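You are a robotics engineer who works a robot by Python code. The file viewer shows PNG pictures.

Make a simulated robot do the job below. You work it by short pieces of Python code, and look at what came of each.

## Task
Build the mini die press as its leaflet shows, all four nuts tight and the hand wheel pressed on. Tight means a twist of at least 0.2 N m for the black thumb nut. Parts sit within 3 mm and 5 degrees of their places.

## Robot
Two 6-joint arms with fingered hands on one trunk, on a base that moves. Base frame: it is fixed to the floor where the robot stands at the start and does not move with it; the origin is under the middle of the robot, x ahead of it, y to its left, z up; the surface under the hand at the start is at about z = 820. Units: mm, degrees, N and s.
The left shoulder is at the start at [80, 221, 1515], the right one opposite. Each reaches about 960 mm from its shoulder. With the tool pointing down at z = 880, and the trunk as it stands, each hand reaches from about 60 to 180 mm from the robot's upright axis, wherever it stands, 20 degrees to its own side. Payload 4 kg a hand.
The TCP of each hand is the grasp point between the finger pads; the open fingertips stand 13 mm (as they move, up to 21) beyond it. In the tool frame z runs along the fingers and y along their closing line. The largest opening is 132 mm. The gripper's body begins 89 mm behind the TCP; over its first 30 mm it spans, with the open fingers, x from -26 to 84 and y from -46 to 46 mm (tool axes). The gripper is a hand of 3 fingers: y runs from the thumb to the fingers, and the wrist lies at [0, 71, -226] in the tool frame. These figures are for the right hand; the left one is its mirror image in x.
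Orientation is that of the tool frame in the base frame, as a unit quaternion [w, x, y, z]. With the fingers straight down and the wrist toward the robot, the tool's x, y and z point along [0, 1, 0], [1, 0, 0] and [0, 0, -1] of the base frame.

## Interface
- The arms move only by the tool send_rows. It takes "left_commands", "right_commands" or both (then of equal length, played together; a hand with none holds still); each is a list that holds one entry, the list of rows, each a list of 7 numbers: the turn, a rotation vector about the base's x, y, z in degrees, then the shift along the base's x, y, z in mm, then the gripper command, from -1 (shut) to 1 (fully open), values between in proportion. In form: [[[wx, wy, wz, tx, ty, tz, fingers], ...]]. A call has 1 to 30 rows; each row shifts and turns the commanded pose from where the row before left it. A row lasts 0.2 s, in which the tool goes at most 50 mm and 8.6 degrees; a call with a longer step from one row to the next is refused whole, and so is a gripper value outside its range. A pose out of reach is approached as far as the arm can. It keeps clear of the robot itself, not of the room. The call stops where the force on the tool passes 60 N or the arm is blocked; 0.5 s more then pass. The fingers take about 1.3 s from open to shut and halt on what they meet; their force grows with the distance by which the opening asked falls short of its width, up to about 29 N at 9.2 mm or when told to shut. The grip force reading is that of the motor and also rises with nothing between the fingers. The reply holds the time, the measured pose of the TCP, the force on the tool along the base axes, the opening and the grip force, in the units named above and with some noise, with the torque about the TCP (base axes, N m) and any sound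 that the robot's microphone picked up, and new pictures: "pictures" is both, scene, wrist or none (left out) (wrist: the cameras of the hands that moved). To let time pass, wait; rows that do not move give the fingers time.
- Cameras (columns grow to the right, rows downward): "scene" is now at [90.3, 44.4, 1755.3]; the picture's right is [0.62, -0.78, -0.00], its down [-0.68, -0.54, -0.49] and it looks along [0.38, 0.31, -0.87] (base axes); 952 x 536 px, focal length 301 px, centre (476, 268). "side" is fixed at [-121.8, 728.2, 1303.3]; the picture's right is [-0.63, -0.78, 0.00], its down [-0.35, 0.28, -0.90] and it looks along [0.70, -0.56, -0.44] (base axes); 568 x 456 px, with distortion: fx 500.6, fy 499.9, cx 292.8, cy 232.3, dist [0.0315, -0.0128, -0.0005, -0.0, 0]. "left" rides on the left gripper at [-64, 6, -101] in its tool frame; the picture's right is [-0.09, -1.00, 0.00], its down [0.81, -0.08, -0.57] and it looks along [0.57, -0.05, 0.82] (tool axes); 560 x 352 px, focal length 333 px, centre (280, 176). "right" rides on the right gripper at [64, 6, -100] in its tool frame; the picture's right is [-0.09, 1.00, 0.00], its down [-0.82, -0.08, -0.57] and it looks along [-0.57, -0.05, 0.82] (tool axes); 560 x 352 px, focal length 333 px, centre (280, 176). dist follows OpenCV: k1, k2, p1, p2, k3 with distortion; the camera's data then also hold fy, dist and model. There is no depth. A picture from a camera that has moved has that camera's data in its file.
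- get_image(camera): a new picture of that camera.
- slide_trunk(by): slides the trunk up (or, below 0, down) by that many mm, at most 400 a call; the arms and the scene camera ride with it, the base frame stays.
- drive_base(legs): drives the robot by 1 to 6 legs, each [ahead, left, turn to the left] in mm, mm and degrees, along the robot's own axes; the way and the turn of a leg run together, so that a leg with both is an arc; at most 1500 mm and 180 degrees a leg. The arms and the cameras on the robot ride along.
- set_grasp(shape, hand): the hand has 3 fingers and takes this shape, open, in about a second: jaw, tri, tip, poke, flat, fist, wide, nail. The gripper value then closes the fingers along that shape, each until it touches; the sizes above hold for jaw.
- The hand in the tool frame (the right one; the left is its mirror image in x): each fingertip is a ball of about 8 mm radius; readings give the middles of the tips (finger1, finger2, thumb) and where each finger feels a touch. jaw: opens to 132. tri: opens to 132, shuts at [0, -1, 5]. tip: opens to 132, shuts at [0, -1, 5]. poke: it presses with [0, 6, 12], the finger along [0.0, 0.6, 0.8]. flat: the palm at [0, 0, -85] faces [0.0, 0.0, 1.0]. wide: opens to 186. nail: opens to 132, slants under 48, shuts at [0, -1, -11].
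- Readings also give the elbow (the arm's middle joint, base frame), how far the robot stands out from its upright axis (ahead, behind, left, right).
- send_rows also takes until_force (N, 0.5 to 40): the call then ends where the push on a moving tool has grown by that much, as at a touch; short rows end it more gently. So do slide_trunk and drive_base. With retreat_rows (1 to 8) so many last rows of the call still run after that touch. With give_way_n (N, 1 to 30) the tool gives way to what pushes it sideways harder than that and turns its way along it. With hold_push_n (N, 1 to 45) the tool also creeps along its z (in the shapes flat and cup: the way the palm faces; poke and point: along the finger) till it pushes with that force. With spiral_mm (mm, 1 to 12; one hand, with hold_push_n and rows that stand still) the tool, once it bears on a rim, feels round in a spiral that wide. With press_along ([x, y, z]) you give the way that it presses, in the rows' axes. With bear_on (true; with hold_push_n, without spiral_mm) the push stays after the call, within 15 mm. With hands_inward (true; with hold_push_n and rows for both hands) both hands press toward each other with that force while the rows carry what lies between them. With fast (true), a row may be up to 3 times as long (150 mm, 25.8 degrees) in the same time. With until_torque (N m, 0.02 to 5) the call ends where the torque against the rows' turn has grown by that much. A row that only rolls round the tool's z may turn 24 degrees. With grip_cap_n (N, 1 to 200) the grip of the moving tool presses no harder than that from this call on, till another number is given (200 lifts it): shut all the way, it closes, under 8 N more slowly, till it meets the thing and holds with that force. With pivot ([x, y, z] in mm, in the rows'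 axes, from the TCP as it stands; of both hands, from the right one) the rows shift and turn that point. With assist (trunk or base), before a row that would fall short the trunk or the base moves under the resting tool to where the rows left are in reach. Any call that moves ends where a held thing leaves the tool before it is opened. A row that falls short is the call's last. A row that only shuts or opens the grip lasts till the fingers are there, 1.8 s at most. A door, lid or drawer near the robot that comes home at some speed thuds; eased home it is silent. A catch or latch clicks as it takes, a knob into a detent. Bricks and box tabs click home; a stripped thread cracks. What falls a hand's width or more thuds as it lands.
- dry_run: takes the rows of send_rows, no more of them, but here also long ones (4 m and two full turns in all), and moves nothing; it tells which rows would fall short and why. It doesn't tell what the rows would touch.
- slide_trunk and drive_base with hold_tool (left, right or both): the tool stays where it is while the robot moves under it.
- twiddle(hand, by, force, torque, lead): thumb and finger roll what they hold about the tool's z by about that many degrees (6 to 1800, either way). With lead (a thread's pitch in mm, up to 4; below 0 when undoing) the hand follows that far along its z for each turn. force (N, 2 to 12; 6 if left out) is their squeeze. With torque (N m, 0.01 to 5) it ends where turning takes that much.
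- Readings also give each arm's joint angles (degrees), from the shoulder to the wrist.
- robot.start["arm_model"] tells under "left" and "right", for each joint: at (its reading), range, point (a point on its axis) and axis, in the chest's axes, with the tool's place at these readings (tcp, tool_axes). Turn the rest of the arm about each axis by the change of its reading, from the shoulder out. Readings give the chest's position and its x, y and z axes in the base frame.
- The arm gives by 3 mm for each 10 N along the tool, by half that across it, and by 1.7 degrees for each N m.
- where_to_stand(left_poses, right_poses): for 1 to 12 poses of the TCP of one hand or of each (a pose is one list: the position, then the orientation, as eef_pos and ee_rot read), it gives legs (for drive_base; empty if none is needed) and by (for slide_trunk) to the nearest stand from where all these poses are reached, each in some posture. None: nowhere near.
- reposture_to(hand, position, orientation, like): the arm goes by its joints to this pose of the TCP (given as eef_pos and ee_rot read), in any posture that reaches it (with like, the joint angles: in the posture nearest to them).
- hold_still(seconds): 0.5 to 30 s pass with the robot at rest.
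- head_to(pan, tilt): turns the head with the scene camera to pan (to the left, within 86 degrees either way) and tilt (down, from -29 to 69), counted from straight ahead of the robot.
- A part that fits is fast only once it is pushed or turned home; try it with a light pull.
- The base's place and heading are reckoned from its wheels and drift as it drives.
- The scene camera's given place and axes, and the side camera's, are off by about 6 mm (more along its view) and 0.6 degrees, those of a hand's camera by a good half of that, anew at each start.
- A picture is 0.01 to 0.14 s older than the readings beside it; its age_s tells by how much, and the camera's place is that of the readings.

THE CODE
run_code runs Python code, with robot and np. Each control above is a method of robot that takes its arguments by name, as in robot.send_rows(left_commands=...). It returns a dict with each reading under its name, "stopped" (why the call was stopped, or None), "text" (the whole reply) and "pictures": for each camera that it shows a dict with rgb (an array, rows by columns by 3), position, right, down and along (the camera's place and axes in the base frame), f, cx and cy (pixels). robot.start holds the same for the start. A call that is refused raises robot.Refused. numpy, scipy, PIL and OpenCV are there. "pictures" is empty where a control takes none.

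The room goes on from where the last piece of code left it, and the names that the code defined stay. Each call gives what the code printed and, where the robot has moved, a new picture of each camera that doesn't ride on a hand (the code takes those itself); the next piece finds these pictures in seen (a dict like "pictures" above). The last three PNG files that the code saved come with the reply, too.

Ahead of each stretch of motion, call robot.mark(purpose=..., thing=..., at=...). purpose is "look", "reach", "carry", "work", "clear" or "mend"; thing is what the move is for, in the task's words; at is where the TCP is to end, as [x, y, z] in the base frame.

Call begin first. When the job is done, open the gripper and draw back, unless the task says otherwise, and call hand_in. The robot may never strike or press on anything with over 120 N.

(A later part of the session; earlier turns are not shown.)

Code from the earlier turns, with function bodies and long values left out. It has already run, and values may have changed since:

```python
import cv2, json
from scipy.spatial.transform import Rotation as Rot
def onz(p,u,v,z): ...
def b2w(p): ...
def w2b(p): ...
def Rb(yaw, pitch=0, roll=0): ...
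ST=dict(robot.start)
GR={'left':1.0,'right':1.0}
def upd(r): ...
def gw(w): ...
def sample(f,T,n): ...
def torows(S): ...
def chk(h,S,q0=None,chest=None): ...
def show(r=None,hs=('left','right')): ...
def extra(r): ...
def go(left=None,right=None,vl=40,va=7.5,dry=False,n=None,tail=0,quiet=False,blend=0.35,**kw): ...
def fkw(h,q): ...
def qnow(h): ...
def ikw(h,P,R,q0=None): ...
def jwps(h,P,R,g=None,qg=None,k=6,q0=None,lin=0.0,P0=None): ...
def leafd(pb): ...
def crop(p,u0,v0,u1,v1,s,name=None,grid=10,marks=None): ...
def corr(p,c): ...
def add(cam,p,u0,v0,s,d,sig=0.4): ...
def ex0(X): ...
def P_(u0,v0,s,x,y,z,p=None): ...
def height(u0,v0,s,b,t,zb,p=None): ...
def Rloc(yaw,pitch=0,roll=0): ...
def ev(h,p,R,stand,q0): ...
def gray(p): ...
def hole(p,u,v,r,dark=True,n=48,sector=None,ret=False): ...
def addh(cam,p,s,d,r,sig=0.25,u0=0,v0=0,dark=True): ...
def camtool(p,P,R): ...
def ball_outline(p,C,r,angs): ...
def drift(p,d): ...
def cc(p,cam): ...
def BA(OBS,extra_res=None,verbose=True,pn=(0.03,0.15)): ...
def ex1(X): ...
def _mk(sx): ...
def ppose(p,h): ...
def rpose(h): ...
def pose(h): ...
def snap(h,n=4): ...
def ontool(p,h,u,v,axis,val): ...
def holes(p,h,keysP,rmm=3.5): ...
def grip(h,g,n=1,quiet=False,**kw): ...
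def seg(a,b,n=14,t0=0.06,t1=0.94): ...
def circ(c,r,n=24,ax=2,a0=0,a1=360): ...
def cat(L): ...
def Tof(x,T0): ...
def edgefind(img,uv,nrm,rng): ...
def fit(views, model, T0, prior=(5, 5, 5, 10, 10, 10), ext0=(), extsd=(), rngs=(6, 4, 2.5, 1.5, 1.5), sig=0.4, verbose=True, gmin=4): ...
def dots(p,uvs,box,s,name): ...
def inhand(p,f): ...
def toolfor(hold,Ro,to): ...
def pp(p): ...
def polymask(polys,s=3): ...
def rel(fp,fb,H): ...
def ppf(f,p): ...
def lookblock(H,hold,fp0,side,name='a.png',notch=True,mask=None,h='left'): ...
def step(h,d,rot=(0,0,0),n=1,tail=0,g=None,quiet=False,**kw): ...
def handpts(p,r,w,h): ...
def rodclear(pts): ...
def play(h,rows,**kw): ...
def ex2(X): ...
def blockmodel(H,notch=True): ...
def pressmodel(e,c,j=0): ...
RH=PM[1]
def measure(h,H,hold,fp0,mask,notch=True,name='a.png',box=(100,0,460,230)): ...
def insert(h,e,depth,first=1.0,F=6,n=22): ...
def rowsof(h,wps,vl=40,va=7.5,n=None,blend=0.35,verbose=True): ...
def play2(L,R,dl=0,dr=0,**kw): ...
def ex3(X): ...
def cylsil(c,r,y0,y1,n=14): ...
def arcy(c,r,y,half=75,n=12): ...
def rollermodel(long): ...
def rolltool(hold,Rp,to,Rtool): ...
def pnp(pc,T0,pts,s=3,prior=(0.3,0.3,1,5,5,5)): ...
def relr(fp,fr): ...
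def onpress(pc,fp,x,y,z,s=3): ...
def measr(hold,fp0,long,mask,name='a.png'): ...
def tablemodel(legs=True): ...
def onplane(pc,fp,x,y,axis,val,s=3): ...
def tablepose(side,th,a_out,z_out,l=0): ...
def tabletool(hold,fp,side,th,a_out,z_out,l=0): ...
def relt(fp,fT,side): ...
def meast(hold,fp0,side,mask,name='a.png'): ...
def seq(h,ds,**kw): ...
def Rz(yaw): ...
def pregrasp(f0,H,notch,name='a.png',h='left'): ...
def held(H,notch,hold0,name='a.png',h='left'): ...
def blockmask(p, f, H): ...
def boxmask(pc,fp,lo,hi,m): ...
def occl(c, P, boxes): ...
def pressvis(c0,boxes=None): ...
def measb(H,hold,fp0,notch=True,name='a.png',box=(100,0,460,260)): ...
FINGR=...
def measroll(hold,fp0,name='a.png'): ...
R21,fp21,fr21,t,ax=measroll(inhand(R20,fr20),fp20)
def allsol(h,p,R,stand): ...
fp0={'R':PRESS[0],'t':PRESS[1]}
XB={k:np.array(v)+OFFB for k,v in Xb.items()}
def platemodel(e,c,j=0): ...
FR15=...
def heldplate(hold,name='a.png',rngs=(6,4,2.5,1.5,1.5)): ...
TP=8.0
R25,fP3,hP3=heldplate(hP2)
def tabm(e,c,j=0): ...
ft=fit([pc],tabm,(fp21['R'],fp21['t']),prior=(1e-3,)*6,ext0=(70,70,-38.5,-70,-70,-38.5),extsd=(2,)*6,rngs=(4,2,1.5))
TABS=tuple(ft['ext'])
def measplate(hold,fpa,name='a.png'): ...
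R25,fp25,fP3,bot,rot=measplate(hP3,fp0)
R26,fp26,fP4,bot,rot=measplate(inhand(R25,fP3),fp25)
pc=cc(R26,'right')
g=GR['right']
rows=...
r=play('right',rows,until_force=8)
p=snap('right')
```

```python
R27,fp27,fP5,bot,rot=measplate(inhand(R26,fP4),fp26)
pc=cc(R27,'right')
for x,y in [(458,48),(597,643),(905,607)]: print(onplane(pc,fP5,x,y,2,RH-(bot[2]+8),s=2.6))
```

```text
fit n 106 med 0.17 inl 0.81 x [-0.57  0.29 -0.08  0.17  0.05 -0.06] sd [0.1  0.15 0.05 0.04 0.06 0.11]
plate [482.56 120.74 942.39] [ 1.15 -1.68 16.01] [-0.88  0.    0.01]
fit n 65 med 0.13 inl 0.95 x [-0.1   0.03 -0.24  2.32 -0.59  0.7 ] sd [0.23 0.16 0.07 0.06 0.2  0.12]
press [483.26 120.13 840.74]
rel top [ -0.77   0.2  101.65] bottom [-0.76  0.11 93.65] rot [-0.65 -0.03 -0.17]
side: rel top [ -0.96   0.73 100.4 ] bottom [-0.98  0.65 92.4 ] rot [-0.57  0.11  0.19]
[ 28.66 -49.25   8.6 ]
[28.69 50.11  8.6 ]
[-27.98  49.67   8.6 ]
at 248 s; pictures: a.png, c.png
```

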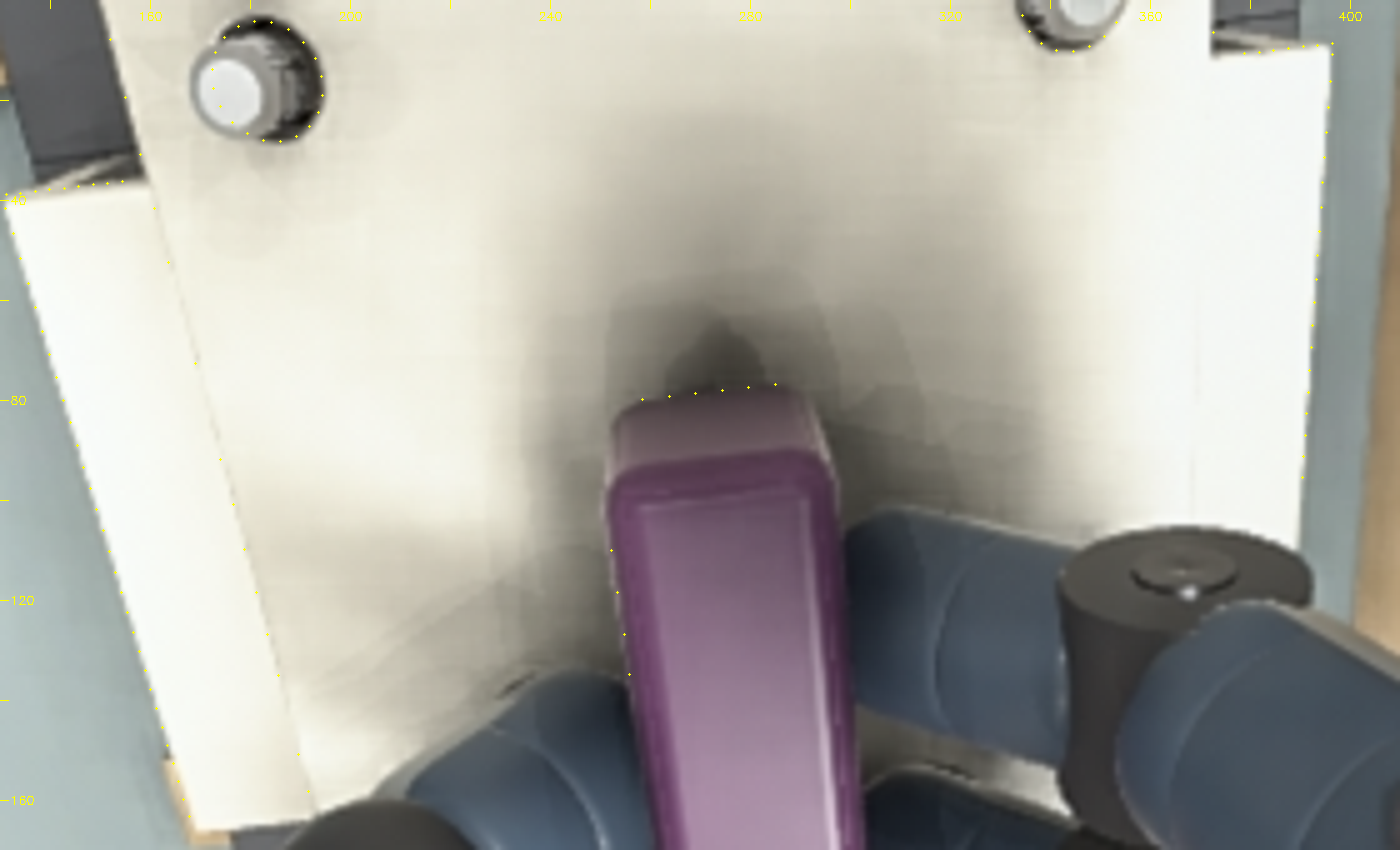

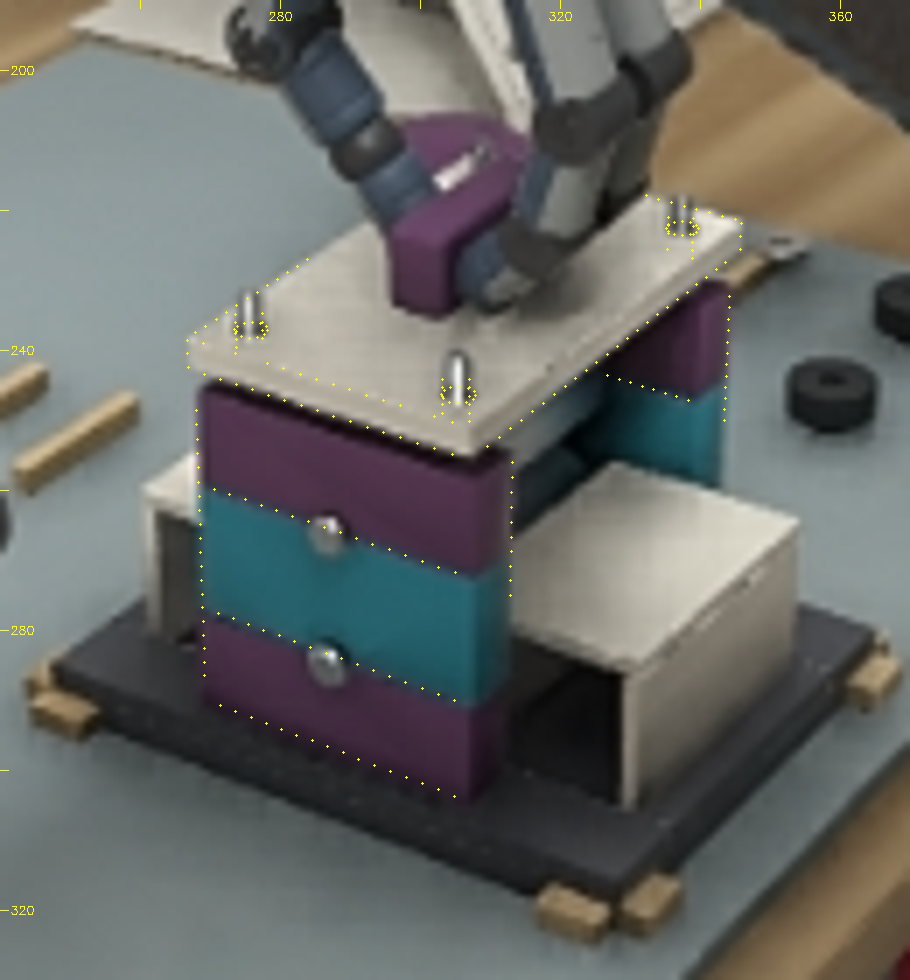

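```python
g=GR['right']
rows=[[*map(float,b2w([0.5,0,0])),*map(float,b2w([0.8,-0.4,0])),g]]+[[0,0,0,0,0,-1.0,g]]*2+[[0,0,0,0,0,-2,g]]*5+[[0,0,0,0,0,0,g]]
r=play('right',rows,until_force=8); show(r,['right']); extra(r)
R28,fp28,fP6,bot,rot=measplate(inhand(R27,fP5),fp27)
```

```text
STOPPED: stopped in row 9 (right hand): the force on the tool changed by as much as was asked; the commanded pose now lies on the row's line, as far along as the tool got
right b [480.96 123.08 952.15] yaw -180.0 z [-0.065, -0.078, -0.995] F [ 0.49 -0.46  0.5 ] T [ 0.03 -0.01 -0.01] w 13.1 g 21.9 q [-50, 21, 90, -29, -88, -138]
  | right_touch: [[12.0, 8.2, 4.2], [-11.5, 8.9, 5.5], [0.1, -8.0, 4.0]]
  | right joints allow a turn about the tool's z of: [50.0, -30.0]
  | stopped in row 9 (right hand): the force on the tool changed by as much as was asked; the commanded pose now lies on the row's line, as far along as the tool got
fit n 103 med 0.22 inl 0.8 x [-0.05 -0.2   0.   -0.12 -0.03  0.15] sd [0.12 0.15 0.06 0.04 0.07 0.14]
plate [481.49 120.67 936.35] [ 1.19 -1.56 15.87] [-0.38 -0.17  0.03]
fit n 69 med 0.2 inl 0.86 x [-0.05  0.02  0.08 -1.37 -0.07  0.8 ] sd [0.16 0.15 0.07 0.06 0.15 0.12]
press [481.89 120.06 841.54]
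rel top [-0.49  0.14 94.81] bottom [-0.45  0.13 86.81] rot [-0.1  -0.23 -0.23]
side: rel top [-2.01  1.66 94.53] bottom [-2.    1.75 86.53] rot [ 0.59 -0.09  0.33]
at 250 s; pictures: scene, side, a.png, c.png
```

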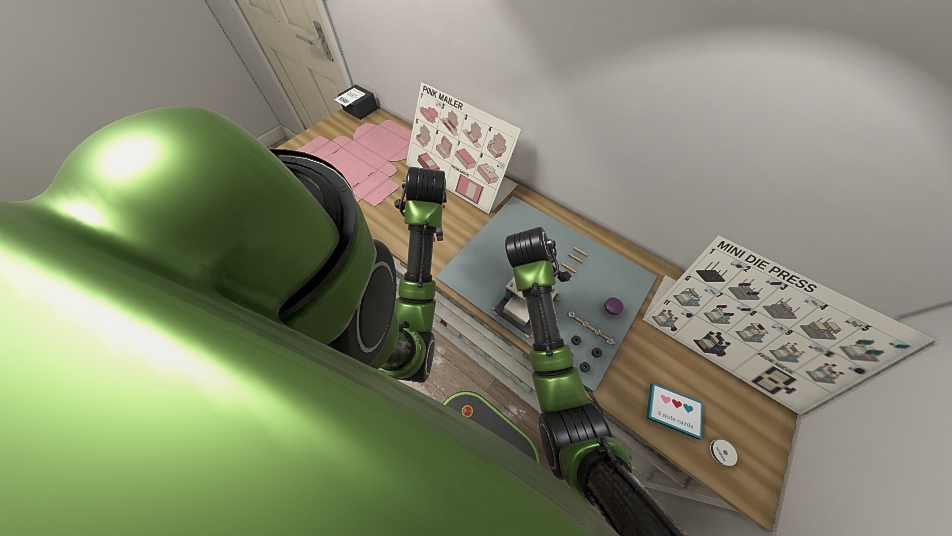

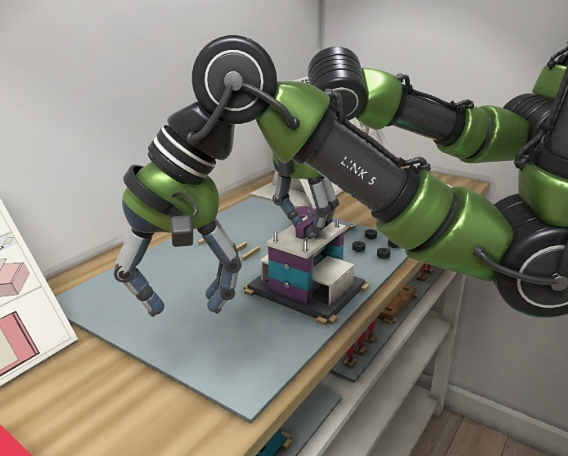

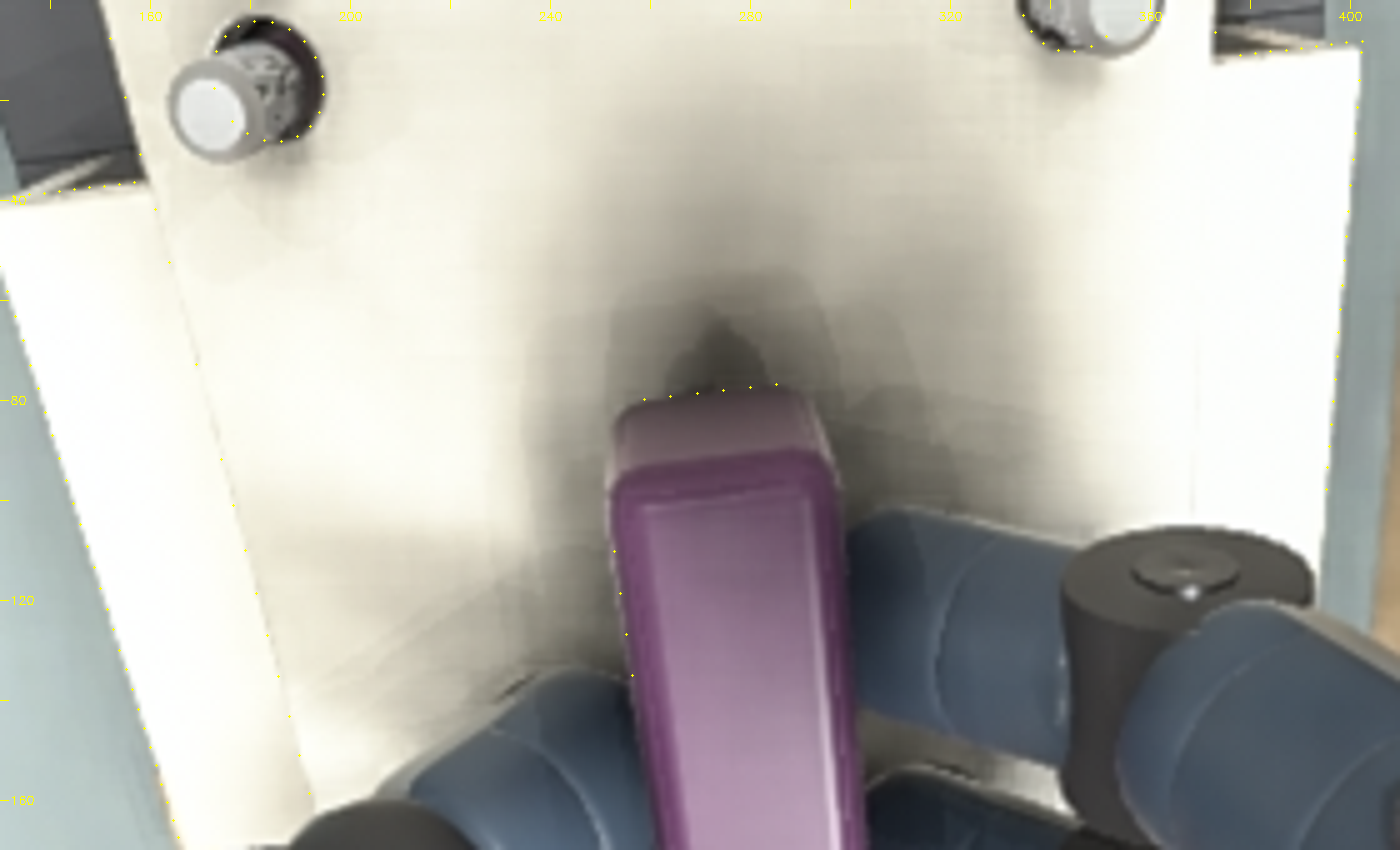

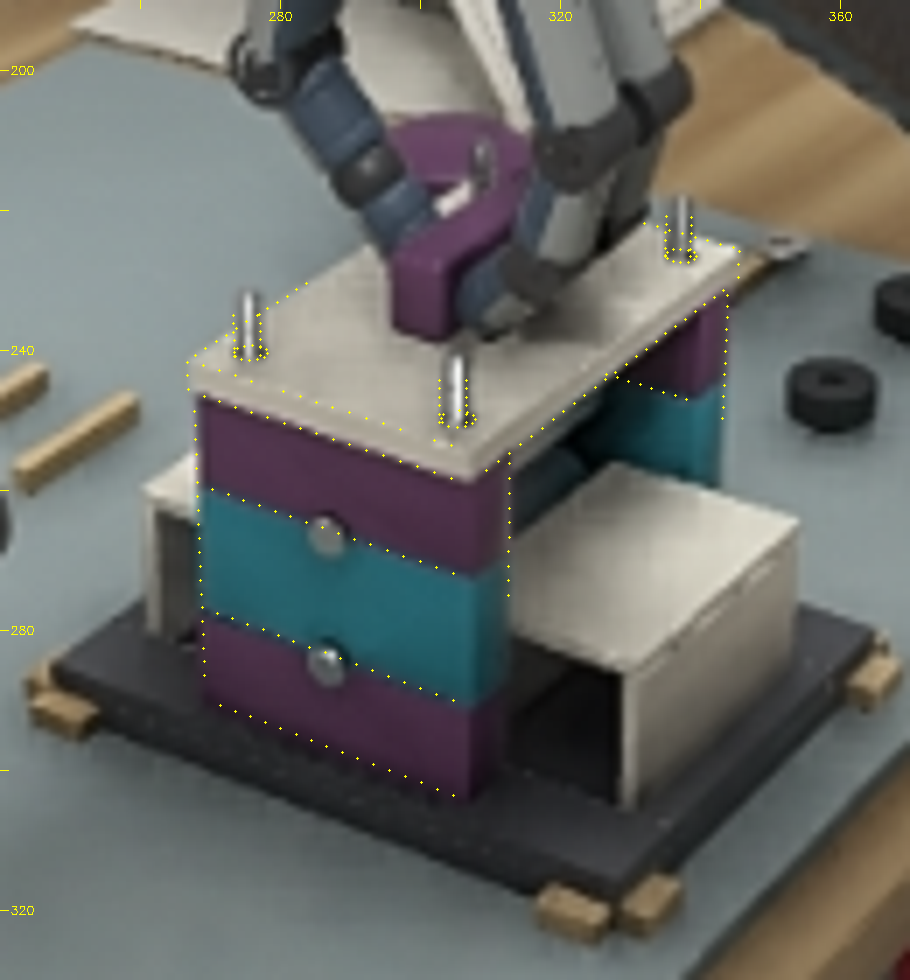

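```python
robot.mark(purpose='clear',thing='top plate',at=b2w([485,115,992]).tolist())
grip('right',gw(34),quiet=True)
P,R=pose('right')
robot.mark(purpose='reach',thing='first washer',at=b2w(XB['w1']+[0,0,4]).tolist())
w=XB['w1']
wp=[(P+[0,0,36],R),(b2w([520,25,985]),Rb(180,-2),gw(60)),(b2w([w[0],w[1],905]),Rb(180,-2),gw(90))]
rows,S,m=rowsof('right',wp); print([w2b(s[0]).round().tolist() for s in S])
go(right=wp)
r=upd(robot.set_grasp(shape='tip',hand='right')); GR['right']=1.0; show(r,['right']); extra(r); print(ST['right_fingertips'])
R29=snap('right'); crop(R29,0,0,560,352,2.6,'a.png')
```

```text
right 8 min margin 23 q [ -33.   11.   97.  -20.  -75. -148.]
[[482.0, 123.0, 953.0], [482.0, 123.0, 969.0], [487.0, 109.0, 989.0], [500.0, 77.0, 987.0], [512.0, 44.0, 985.0], [522.0, 21.0, 970.0], [528.0, 8.0, 939.0], [532.0, -2.0, 915.0], [534.0, -5.0, 905.0]]
right b [531.99  -6.56 903.38] yaw -179.9 z [-0.039, -0.003, -0.999] F [-0.34  0.62 -0.4 ] T [-0.01 -0.02 -0.02] w 89.8 g 0.1 q [-32, 10, 97, -20, -75, -149]
  | right joints allow a turn about the tool's z of: [70.0, -20.0]
right b [532.12  -6.29 903.67] yaw -179.9 z [-0.039, -0.003, -0.999] F [-0.55 -1.51 -0.5 ] T [0.   0.01 0.  ] w 131.6 g 0.0 q [-32, 10, 97, -20, -75, -149]
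[[11.8, 73.4, 4.9], [-12.9, 73.7, 5.0], [0.2, -75.3, 3.9]]
at 255 s; pictures: scene, side, a.png
```

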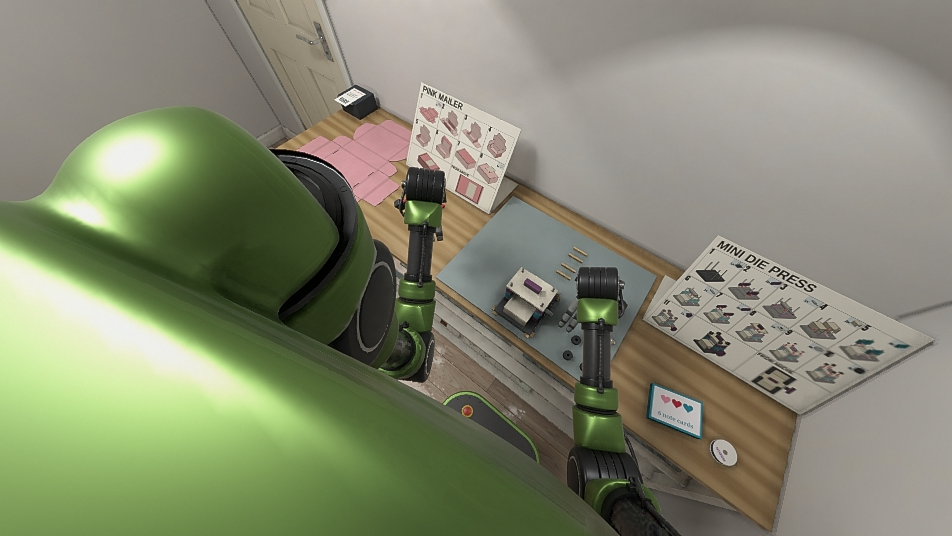

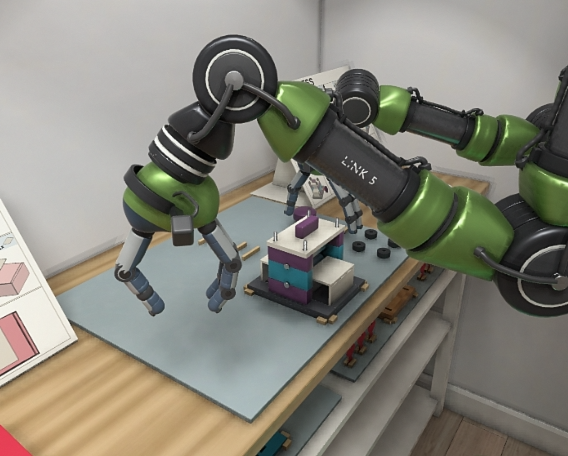

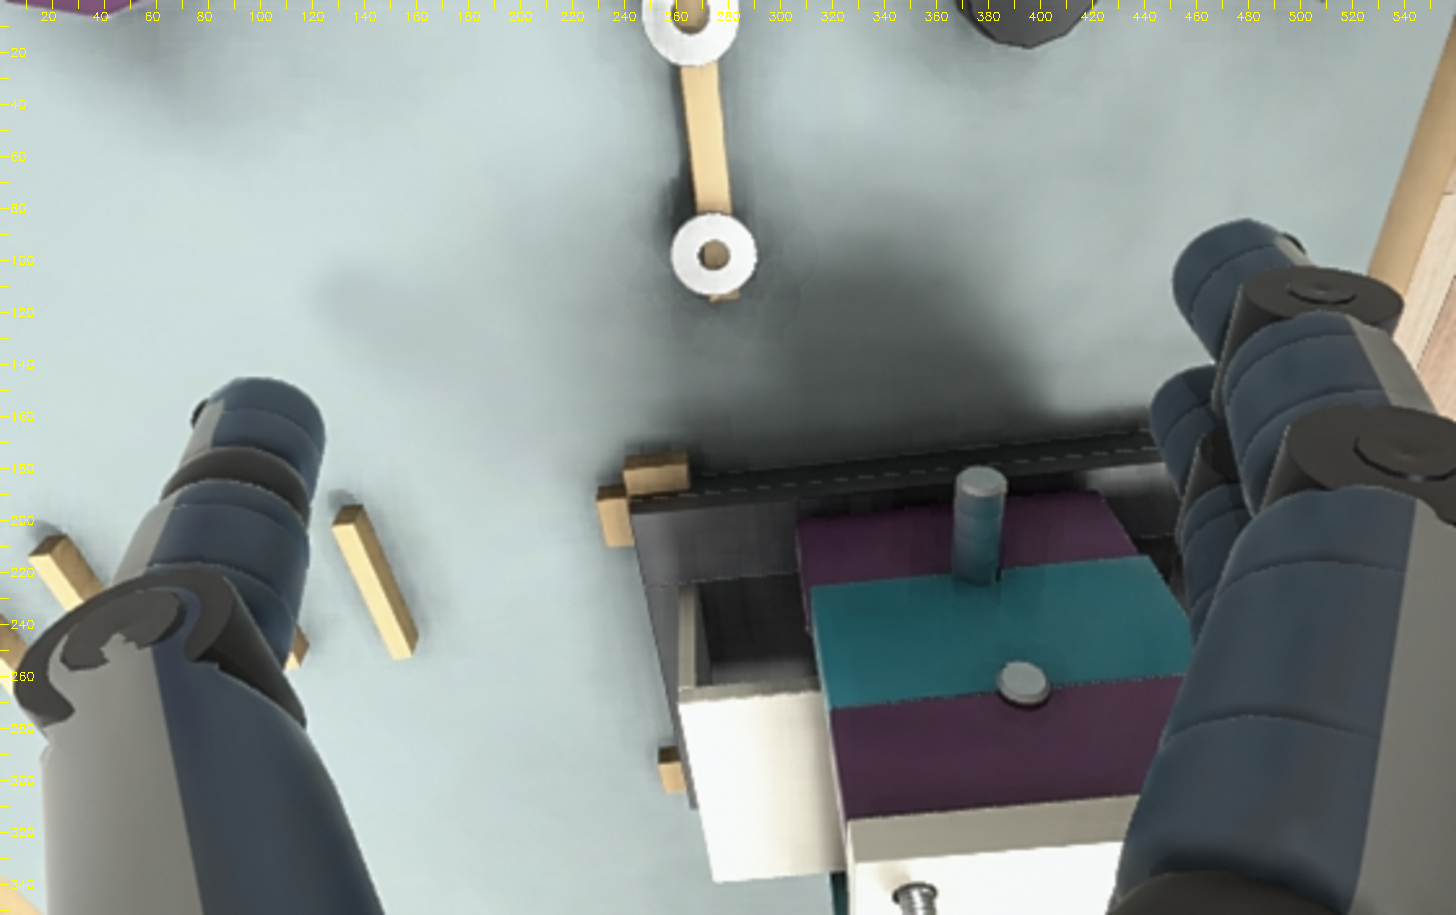

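```python
def washermodel(e,c,j=0):
    ro,ri=e if len(e) else WM
    an=np.degrees(np.arctan2(c[1],c[0]))
    return cat([circ([0,0,0],ro,24,2,an+90,an+270),circ([0,0,-WT],ro,18,2,an-70,an+75),circ([0,0,0],ri,10,2,an-80,an+90)])
WM=(9,3.3); WT=1.6
pc=cc(R29,'right')
fw=fit([pc],washermodel,(Rz(0),b2w(XB['w1'])),prior=(0.2,0.2,0.01,3,3,0.5),ext0=WM,extsd=(0.5,0.5),rngs=(5,3,1.5,1.5)); print(w2b(fw['t'])); WM=tuple(fw['ext'])
P,R=pose('right')
go(right=[(fw['t']+b2w([0.8,0,24]),Rb(180,-2),gw(28))],vl=14,tail=3)
print(ST['right_fingertips'])
R30=snap('right'); crop(R30,0,0,560,352,2.6,'a.png')
```

```text
fit n 52 med 0.15 inl 0.98 x [-0.02  0.01 -0.    0.04  0.51 -0.01  8.8   3.5 ] sd [0.2  0.2  0.01 0.06 0.21 0.5  0.05 0.1 ]
[533.93  -4.81 838.29]
right b [536.05  -5.19 861.05] yaw -179.8 z [-0.039, -0.003, -0.999] F [-0.19  0.06  0.1 ] T [-0.03 -0.01  0.02] w 27.1 g 0.1 q [-32, 10, 90, -20, -68, -146]
  | right joints allow a turn about the tool's z of: [90.0, -20.0]
[[12.1, 21.6, 4.6], [-12.2, 20.0, 4.4], [-0.2, -20.5, 2.8]]
at 257 s; pictures: scene, side, a.png
```

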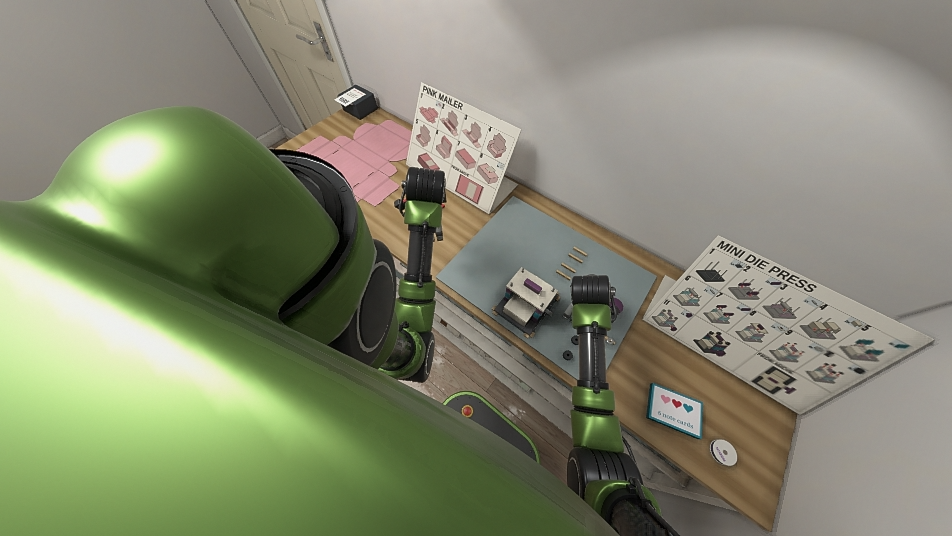

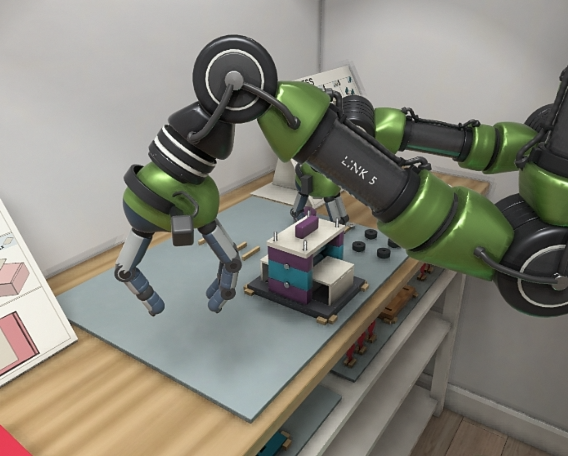

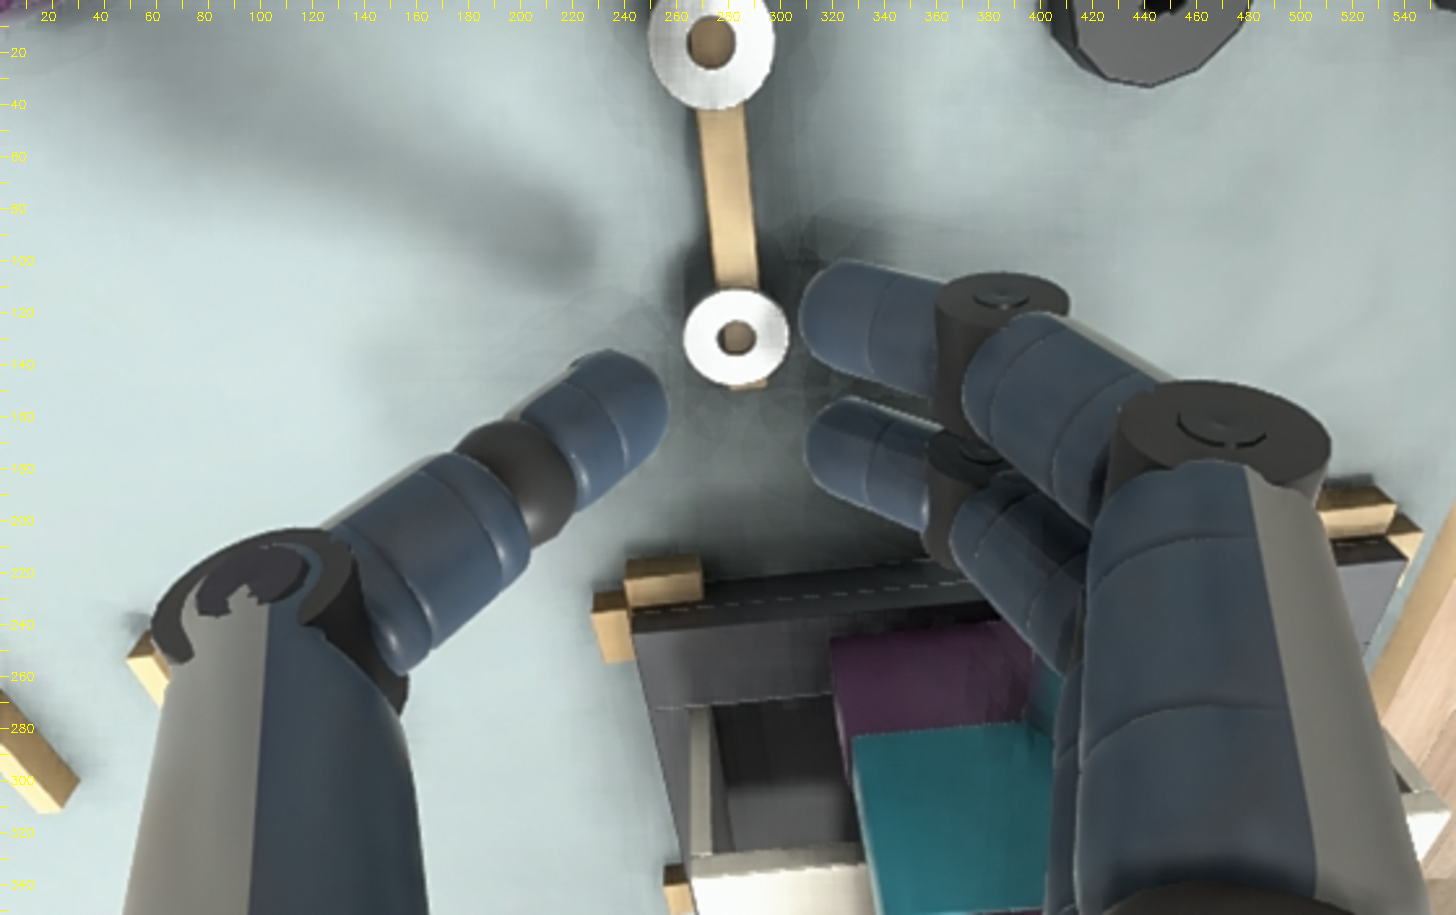

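```python
pc=cc(R30,'right')
def ring(e,c,j=0):
    ro,ri=e if len(e) else WM
    an=np.degrees(np.arctan2(c[1],c[0]))
    return cat([circ([0,0,0],ro,24,2,an+95,an+275),circ([0,0,-WT],ro,16,2,an-60,an+68),circ([0,0,0],ri,10,2,an-80,an+98)])
for k in('w1','w2'):
    f=fit([pc],ring,(Rz(0),b2w(XB[k])),prior=(0.2,0.2,0.01,3,3,0.3),ext0=WM,extsd=(0.5,0.5),rngs=(6,3,1.5,1.5)); print(k,w2b(f['t']),inhand(R30,f)[1])
    if k=='w1': fw=f; u1=f['uv']
dots(R30,u1+f['uv'],(220,0,360,170),6,'a.png')
for x,y in[(700,120),(745,120),(712,280),(757,280),(731,388),(766,386)]: print(w2b(onz(pc,x/2.6,y/2.6,836.7)))
```

```text
fit n 50 med 0.13 inl 0.98 x [-0.04  0.   -0.    0.82 -0.16 -0.01  8.7   3.5 ] sd [0.21 0.2  0.01 0.05 0.16 0.3  0.04 0.08]
w1 [534.71  -5.47 838.28] [ 0.21  0.45 22.8 ]
fit n 35 med 0.12 inl 1.0 x [ 0.    0.01 -0.    0.63  0.02 -0.    8.78  3.45] sd [0.2  0.2  0.01 0.04 0.1  0.3  0.07 0.08]
w2 [534.06 -51.46 838.32] [46.2   1.23 22.94]
[536.86 -41.17 836.7 ]
[530.28 -40.49 836.7 ]
[537.74 -16.1  836.7 ]
[530.42 -15.29 836.7 ]
[536.54   4.49 836.7 ]
[530.34   4.8  836.7 ]
at 257 s; pictures: a.png
```

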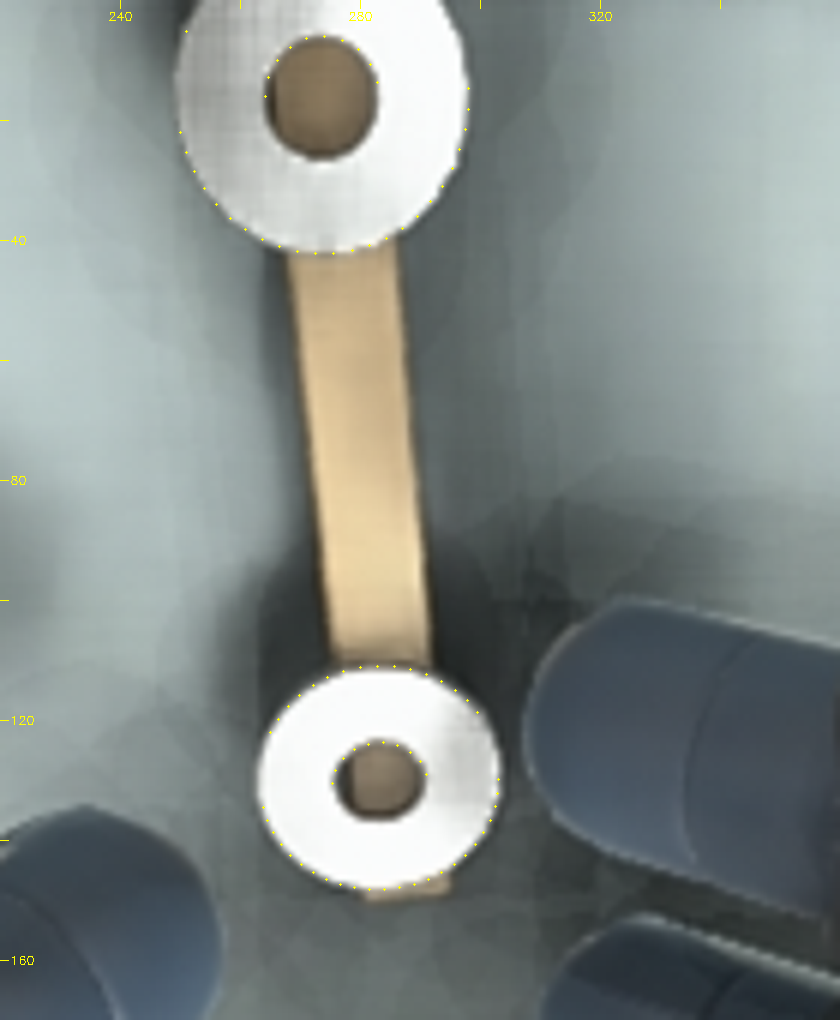

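```python
g=GR['right']
d=np.array([535.4,-5.47,842.2])-w2b(R30['P']); print(d)
rows=[[*map(float,b2w([0,0.9,0])),*map(float,b2w([d[0]/2,d[1]/2,-5])),g]]*2+[[0,0,0,0,0,-4,g],[0,0,0,0,0,-3,g],[0,0,0,0,0,float(d[2]+17),g],[0,0,0,0,0,0,g]]
r=play('right',rows,until_force=3); show(r,['right']); extra(r)
R31=snap('right'); pc=cc(R31,'right')
WM=(8.75,3.48)
f=fit([pc],ring,(fw['R'],fw['t']),prior=(0.2,0.2,0.01,3,3,1.5),rngs=(6,3,1.5,1.5)); print(w2b(f['t']),inhand(R31,f)[1]); dots(R31,f['uv'],(180,70,400,230),6,'a.png')
```

```text
[ -0.65  -0.28 -18.85]
STOPPED: stopped in row 6 (right hand): the force on the tool changed by as much as was asked; the commanded pose now lies on the row's line, as far along as the tool got
right b [536.94  -3.24 844.79] yaw -179.8 z [-0.064, -0.001, -0.998] F [-0.05 -1.24  1.9 ] T [ 0.03 -0.04  0.  ] w 27.2 g 0.1 q [-32, 11, 87, -20, -67, -146]
  | right_touch: [-, -, [-0.6, -24.2, 14.6]]
  | right joints allow a turn about the tool's z of: [90.0, -20.0]
  | stopped in row 6 (right hand): the force on the tool changed by as much as was asked; the commanded pose now lies on the row's line, as far along as the tool got
fit n 50 med 0.19 inl 0.98 x [-0.06 -0.    0.    0.58  1.02 -0.55] sd [0.23 0.2  0.01 0.05 0.28 0.48]
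[535.29  -4.46 837.74] [1.2  1.2  7.14]
at 259 s; pictures: scene, side, a.png
```

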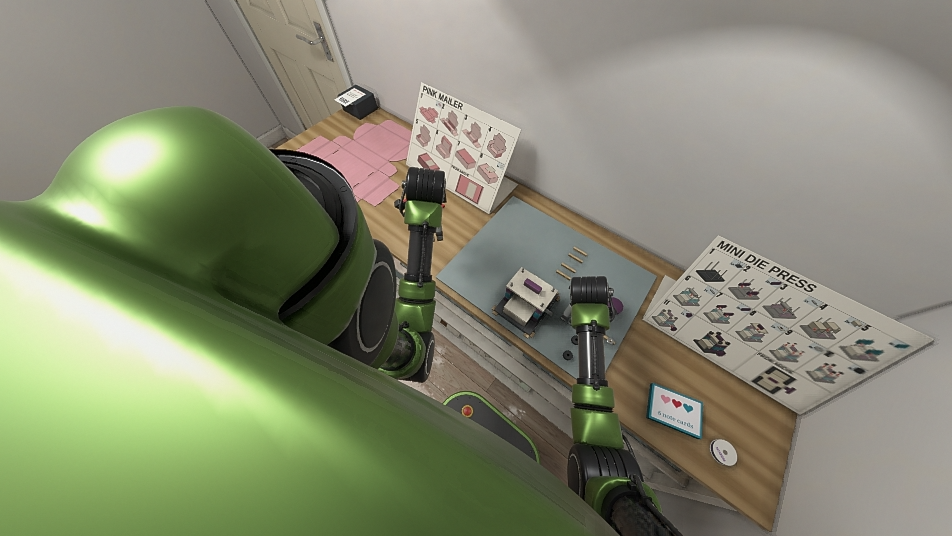

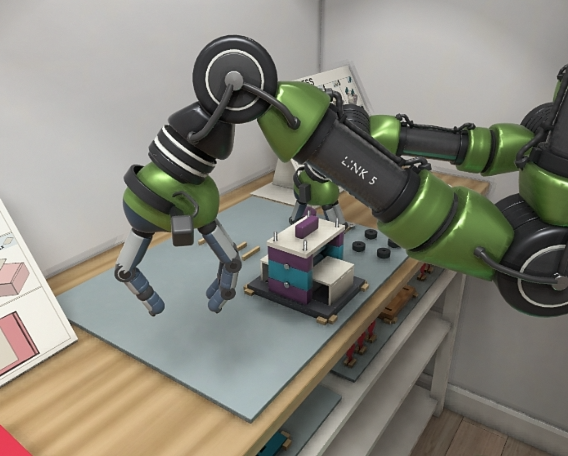

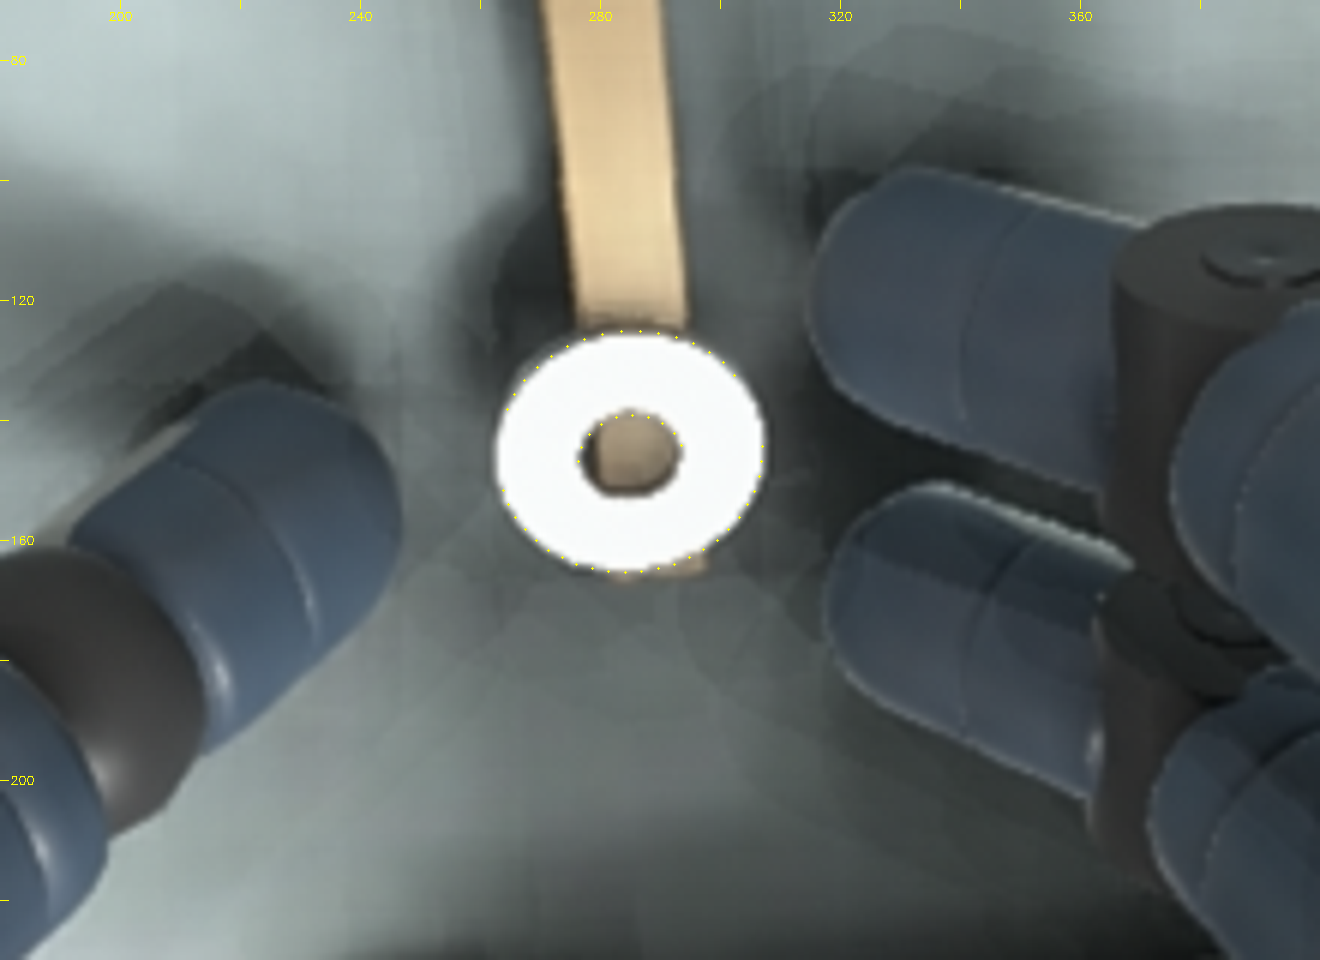

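```python
rows=[[0,0,0,*map(float,b2w([-0.7,-1.0,0])),gw(23)],[0,0,0,0,0,0,-1]]
r=play('right',rows,grip_cap_n=4); show(r,['right']); extra(r); print(ST['right_fingertips'])
def heldw(hold,name='a.png',model=None,rngs=(6,3,1.5,1.5)):
    p=snap('right'); pc=cc(p,'right')
    f=fit([pc],model or ring,(p['R']@hold[0],p['P']+p['R']@hold[1]),prior=(4,4,0.01,3,3,1.5),rngs=rngs); hh=inhand(p,f)
    print('washer',w2b(f['t']),hh[1],'normal',w2b(f['R'][:,2])); dots(p,f['uv'],(180,70,400,230),6,name); return p,f,hh
hw=inhand(R31,f)
R32,f32w,hw=heldw((hw[0],np.array([0.3,2.5,7])))
```

```text
right b [535.2   -4.5  844.93] yaw -179.8 z [-0.066, -0.0, -0.998] F [-1.04  0.72  1.5 ] T [ 0.02 -0.01 -0.02] w 8.1 g 3.8 q [-32, 11, 87, -20, -67, -146]
  | right_touch: [[8.6, 7.5, 6.1], [-8.0, 6.8, 7.8], [-0.8, -4.8, 5.4]]
  | right joints allow a turn about the tool's z of: [90.0, -20.0]
[[12.1, 13.2, 4.9], [-12.4, 10.8, 6.0], [-0.2, -11.8, 4.6]]
fit n 49 med 0.25 inl 0.71 x [  9.03 -10.04   0.    -0.03   5.63  -9.86] sd [2.65 2.14 0.01 0.08 0.72 1.25]
washer [532.19   0.81 828.25] [-5.32  1.88 16.85] normal [-0.17 -0.16  0.97]
at 261 s; pictures: scene, side, a.png
```

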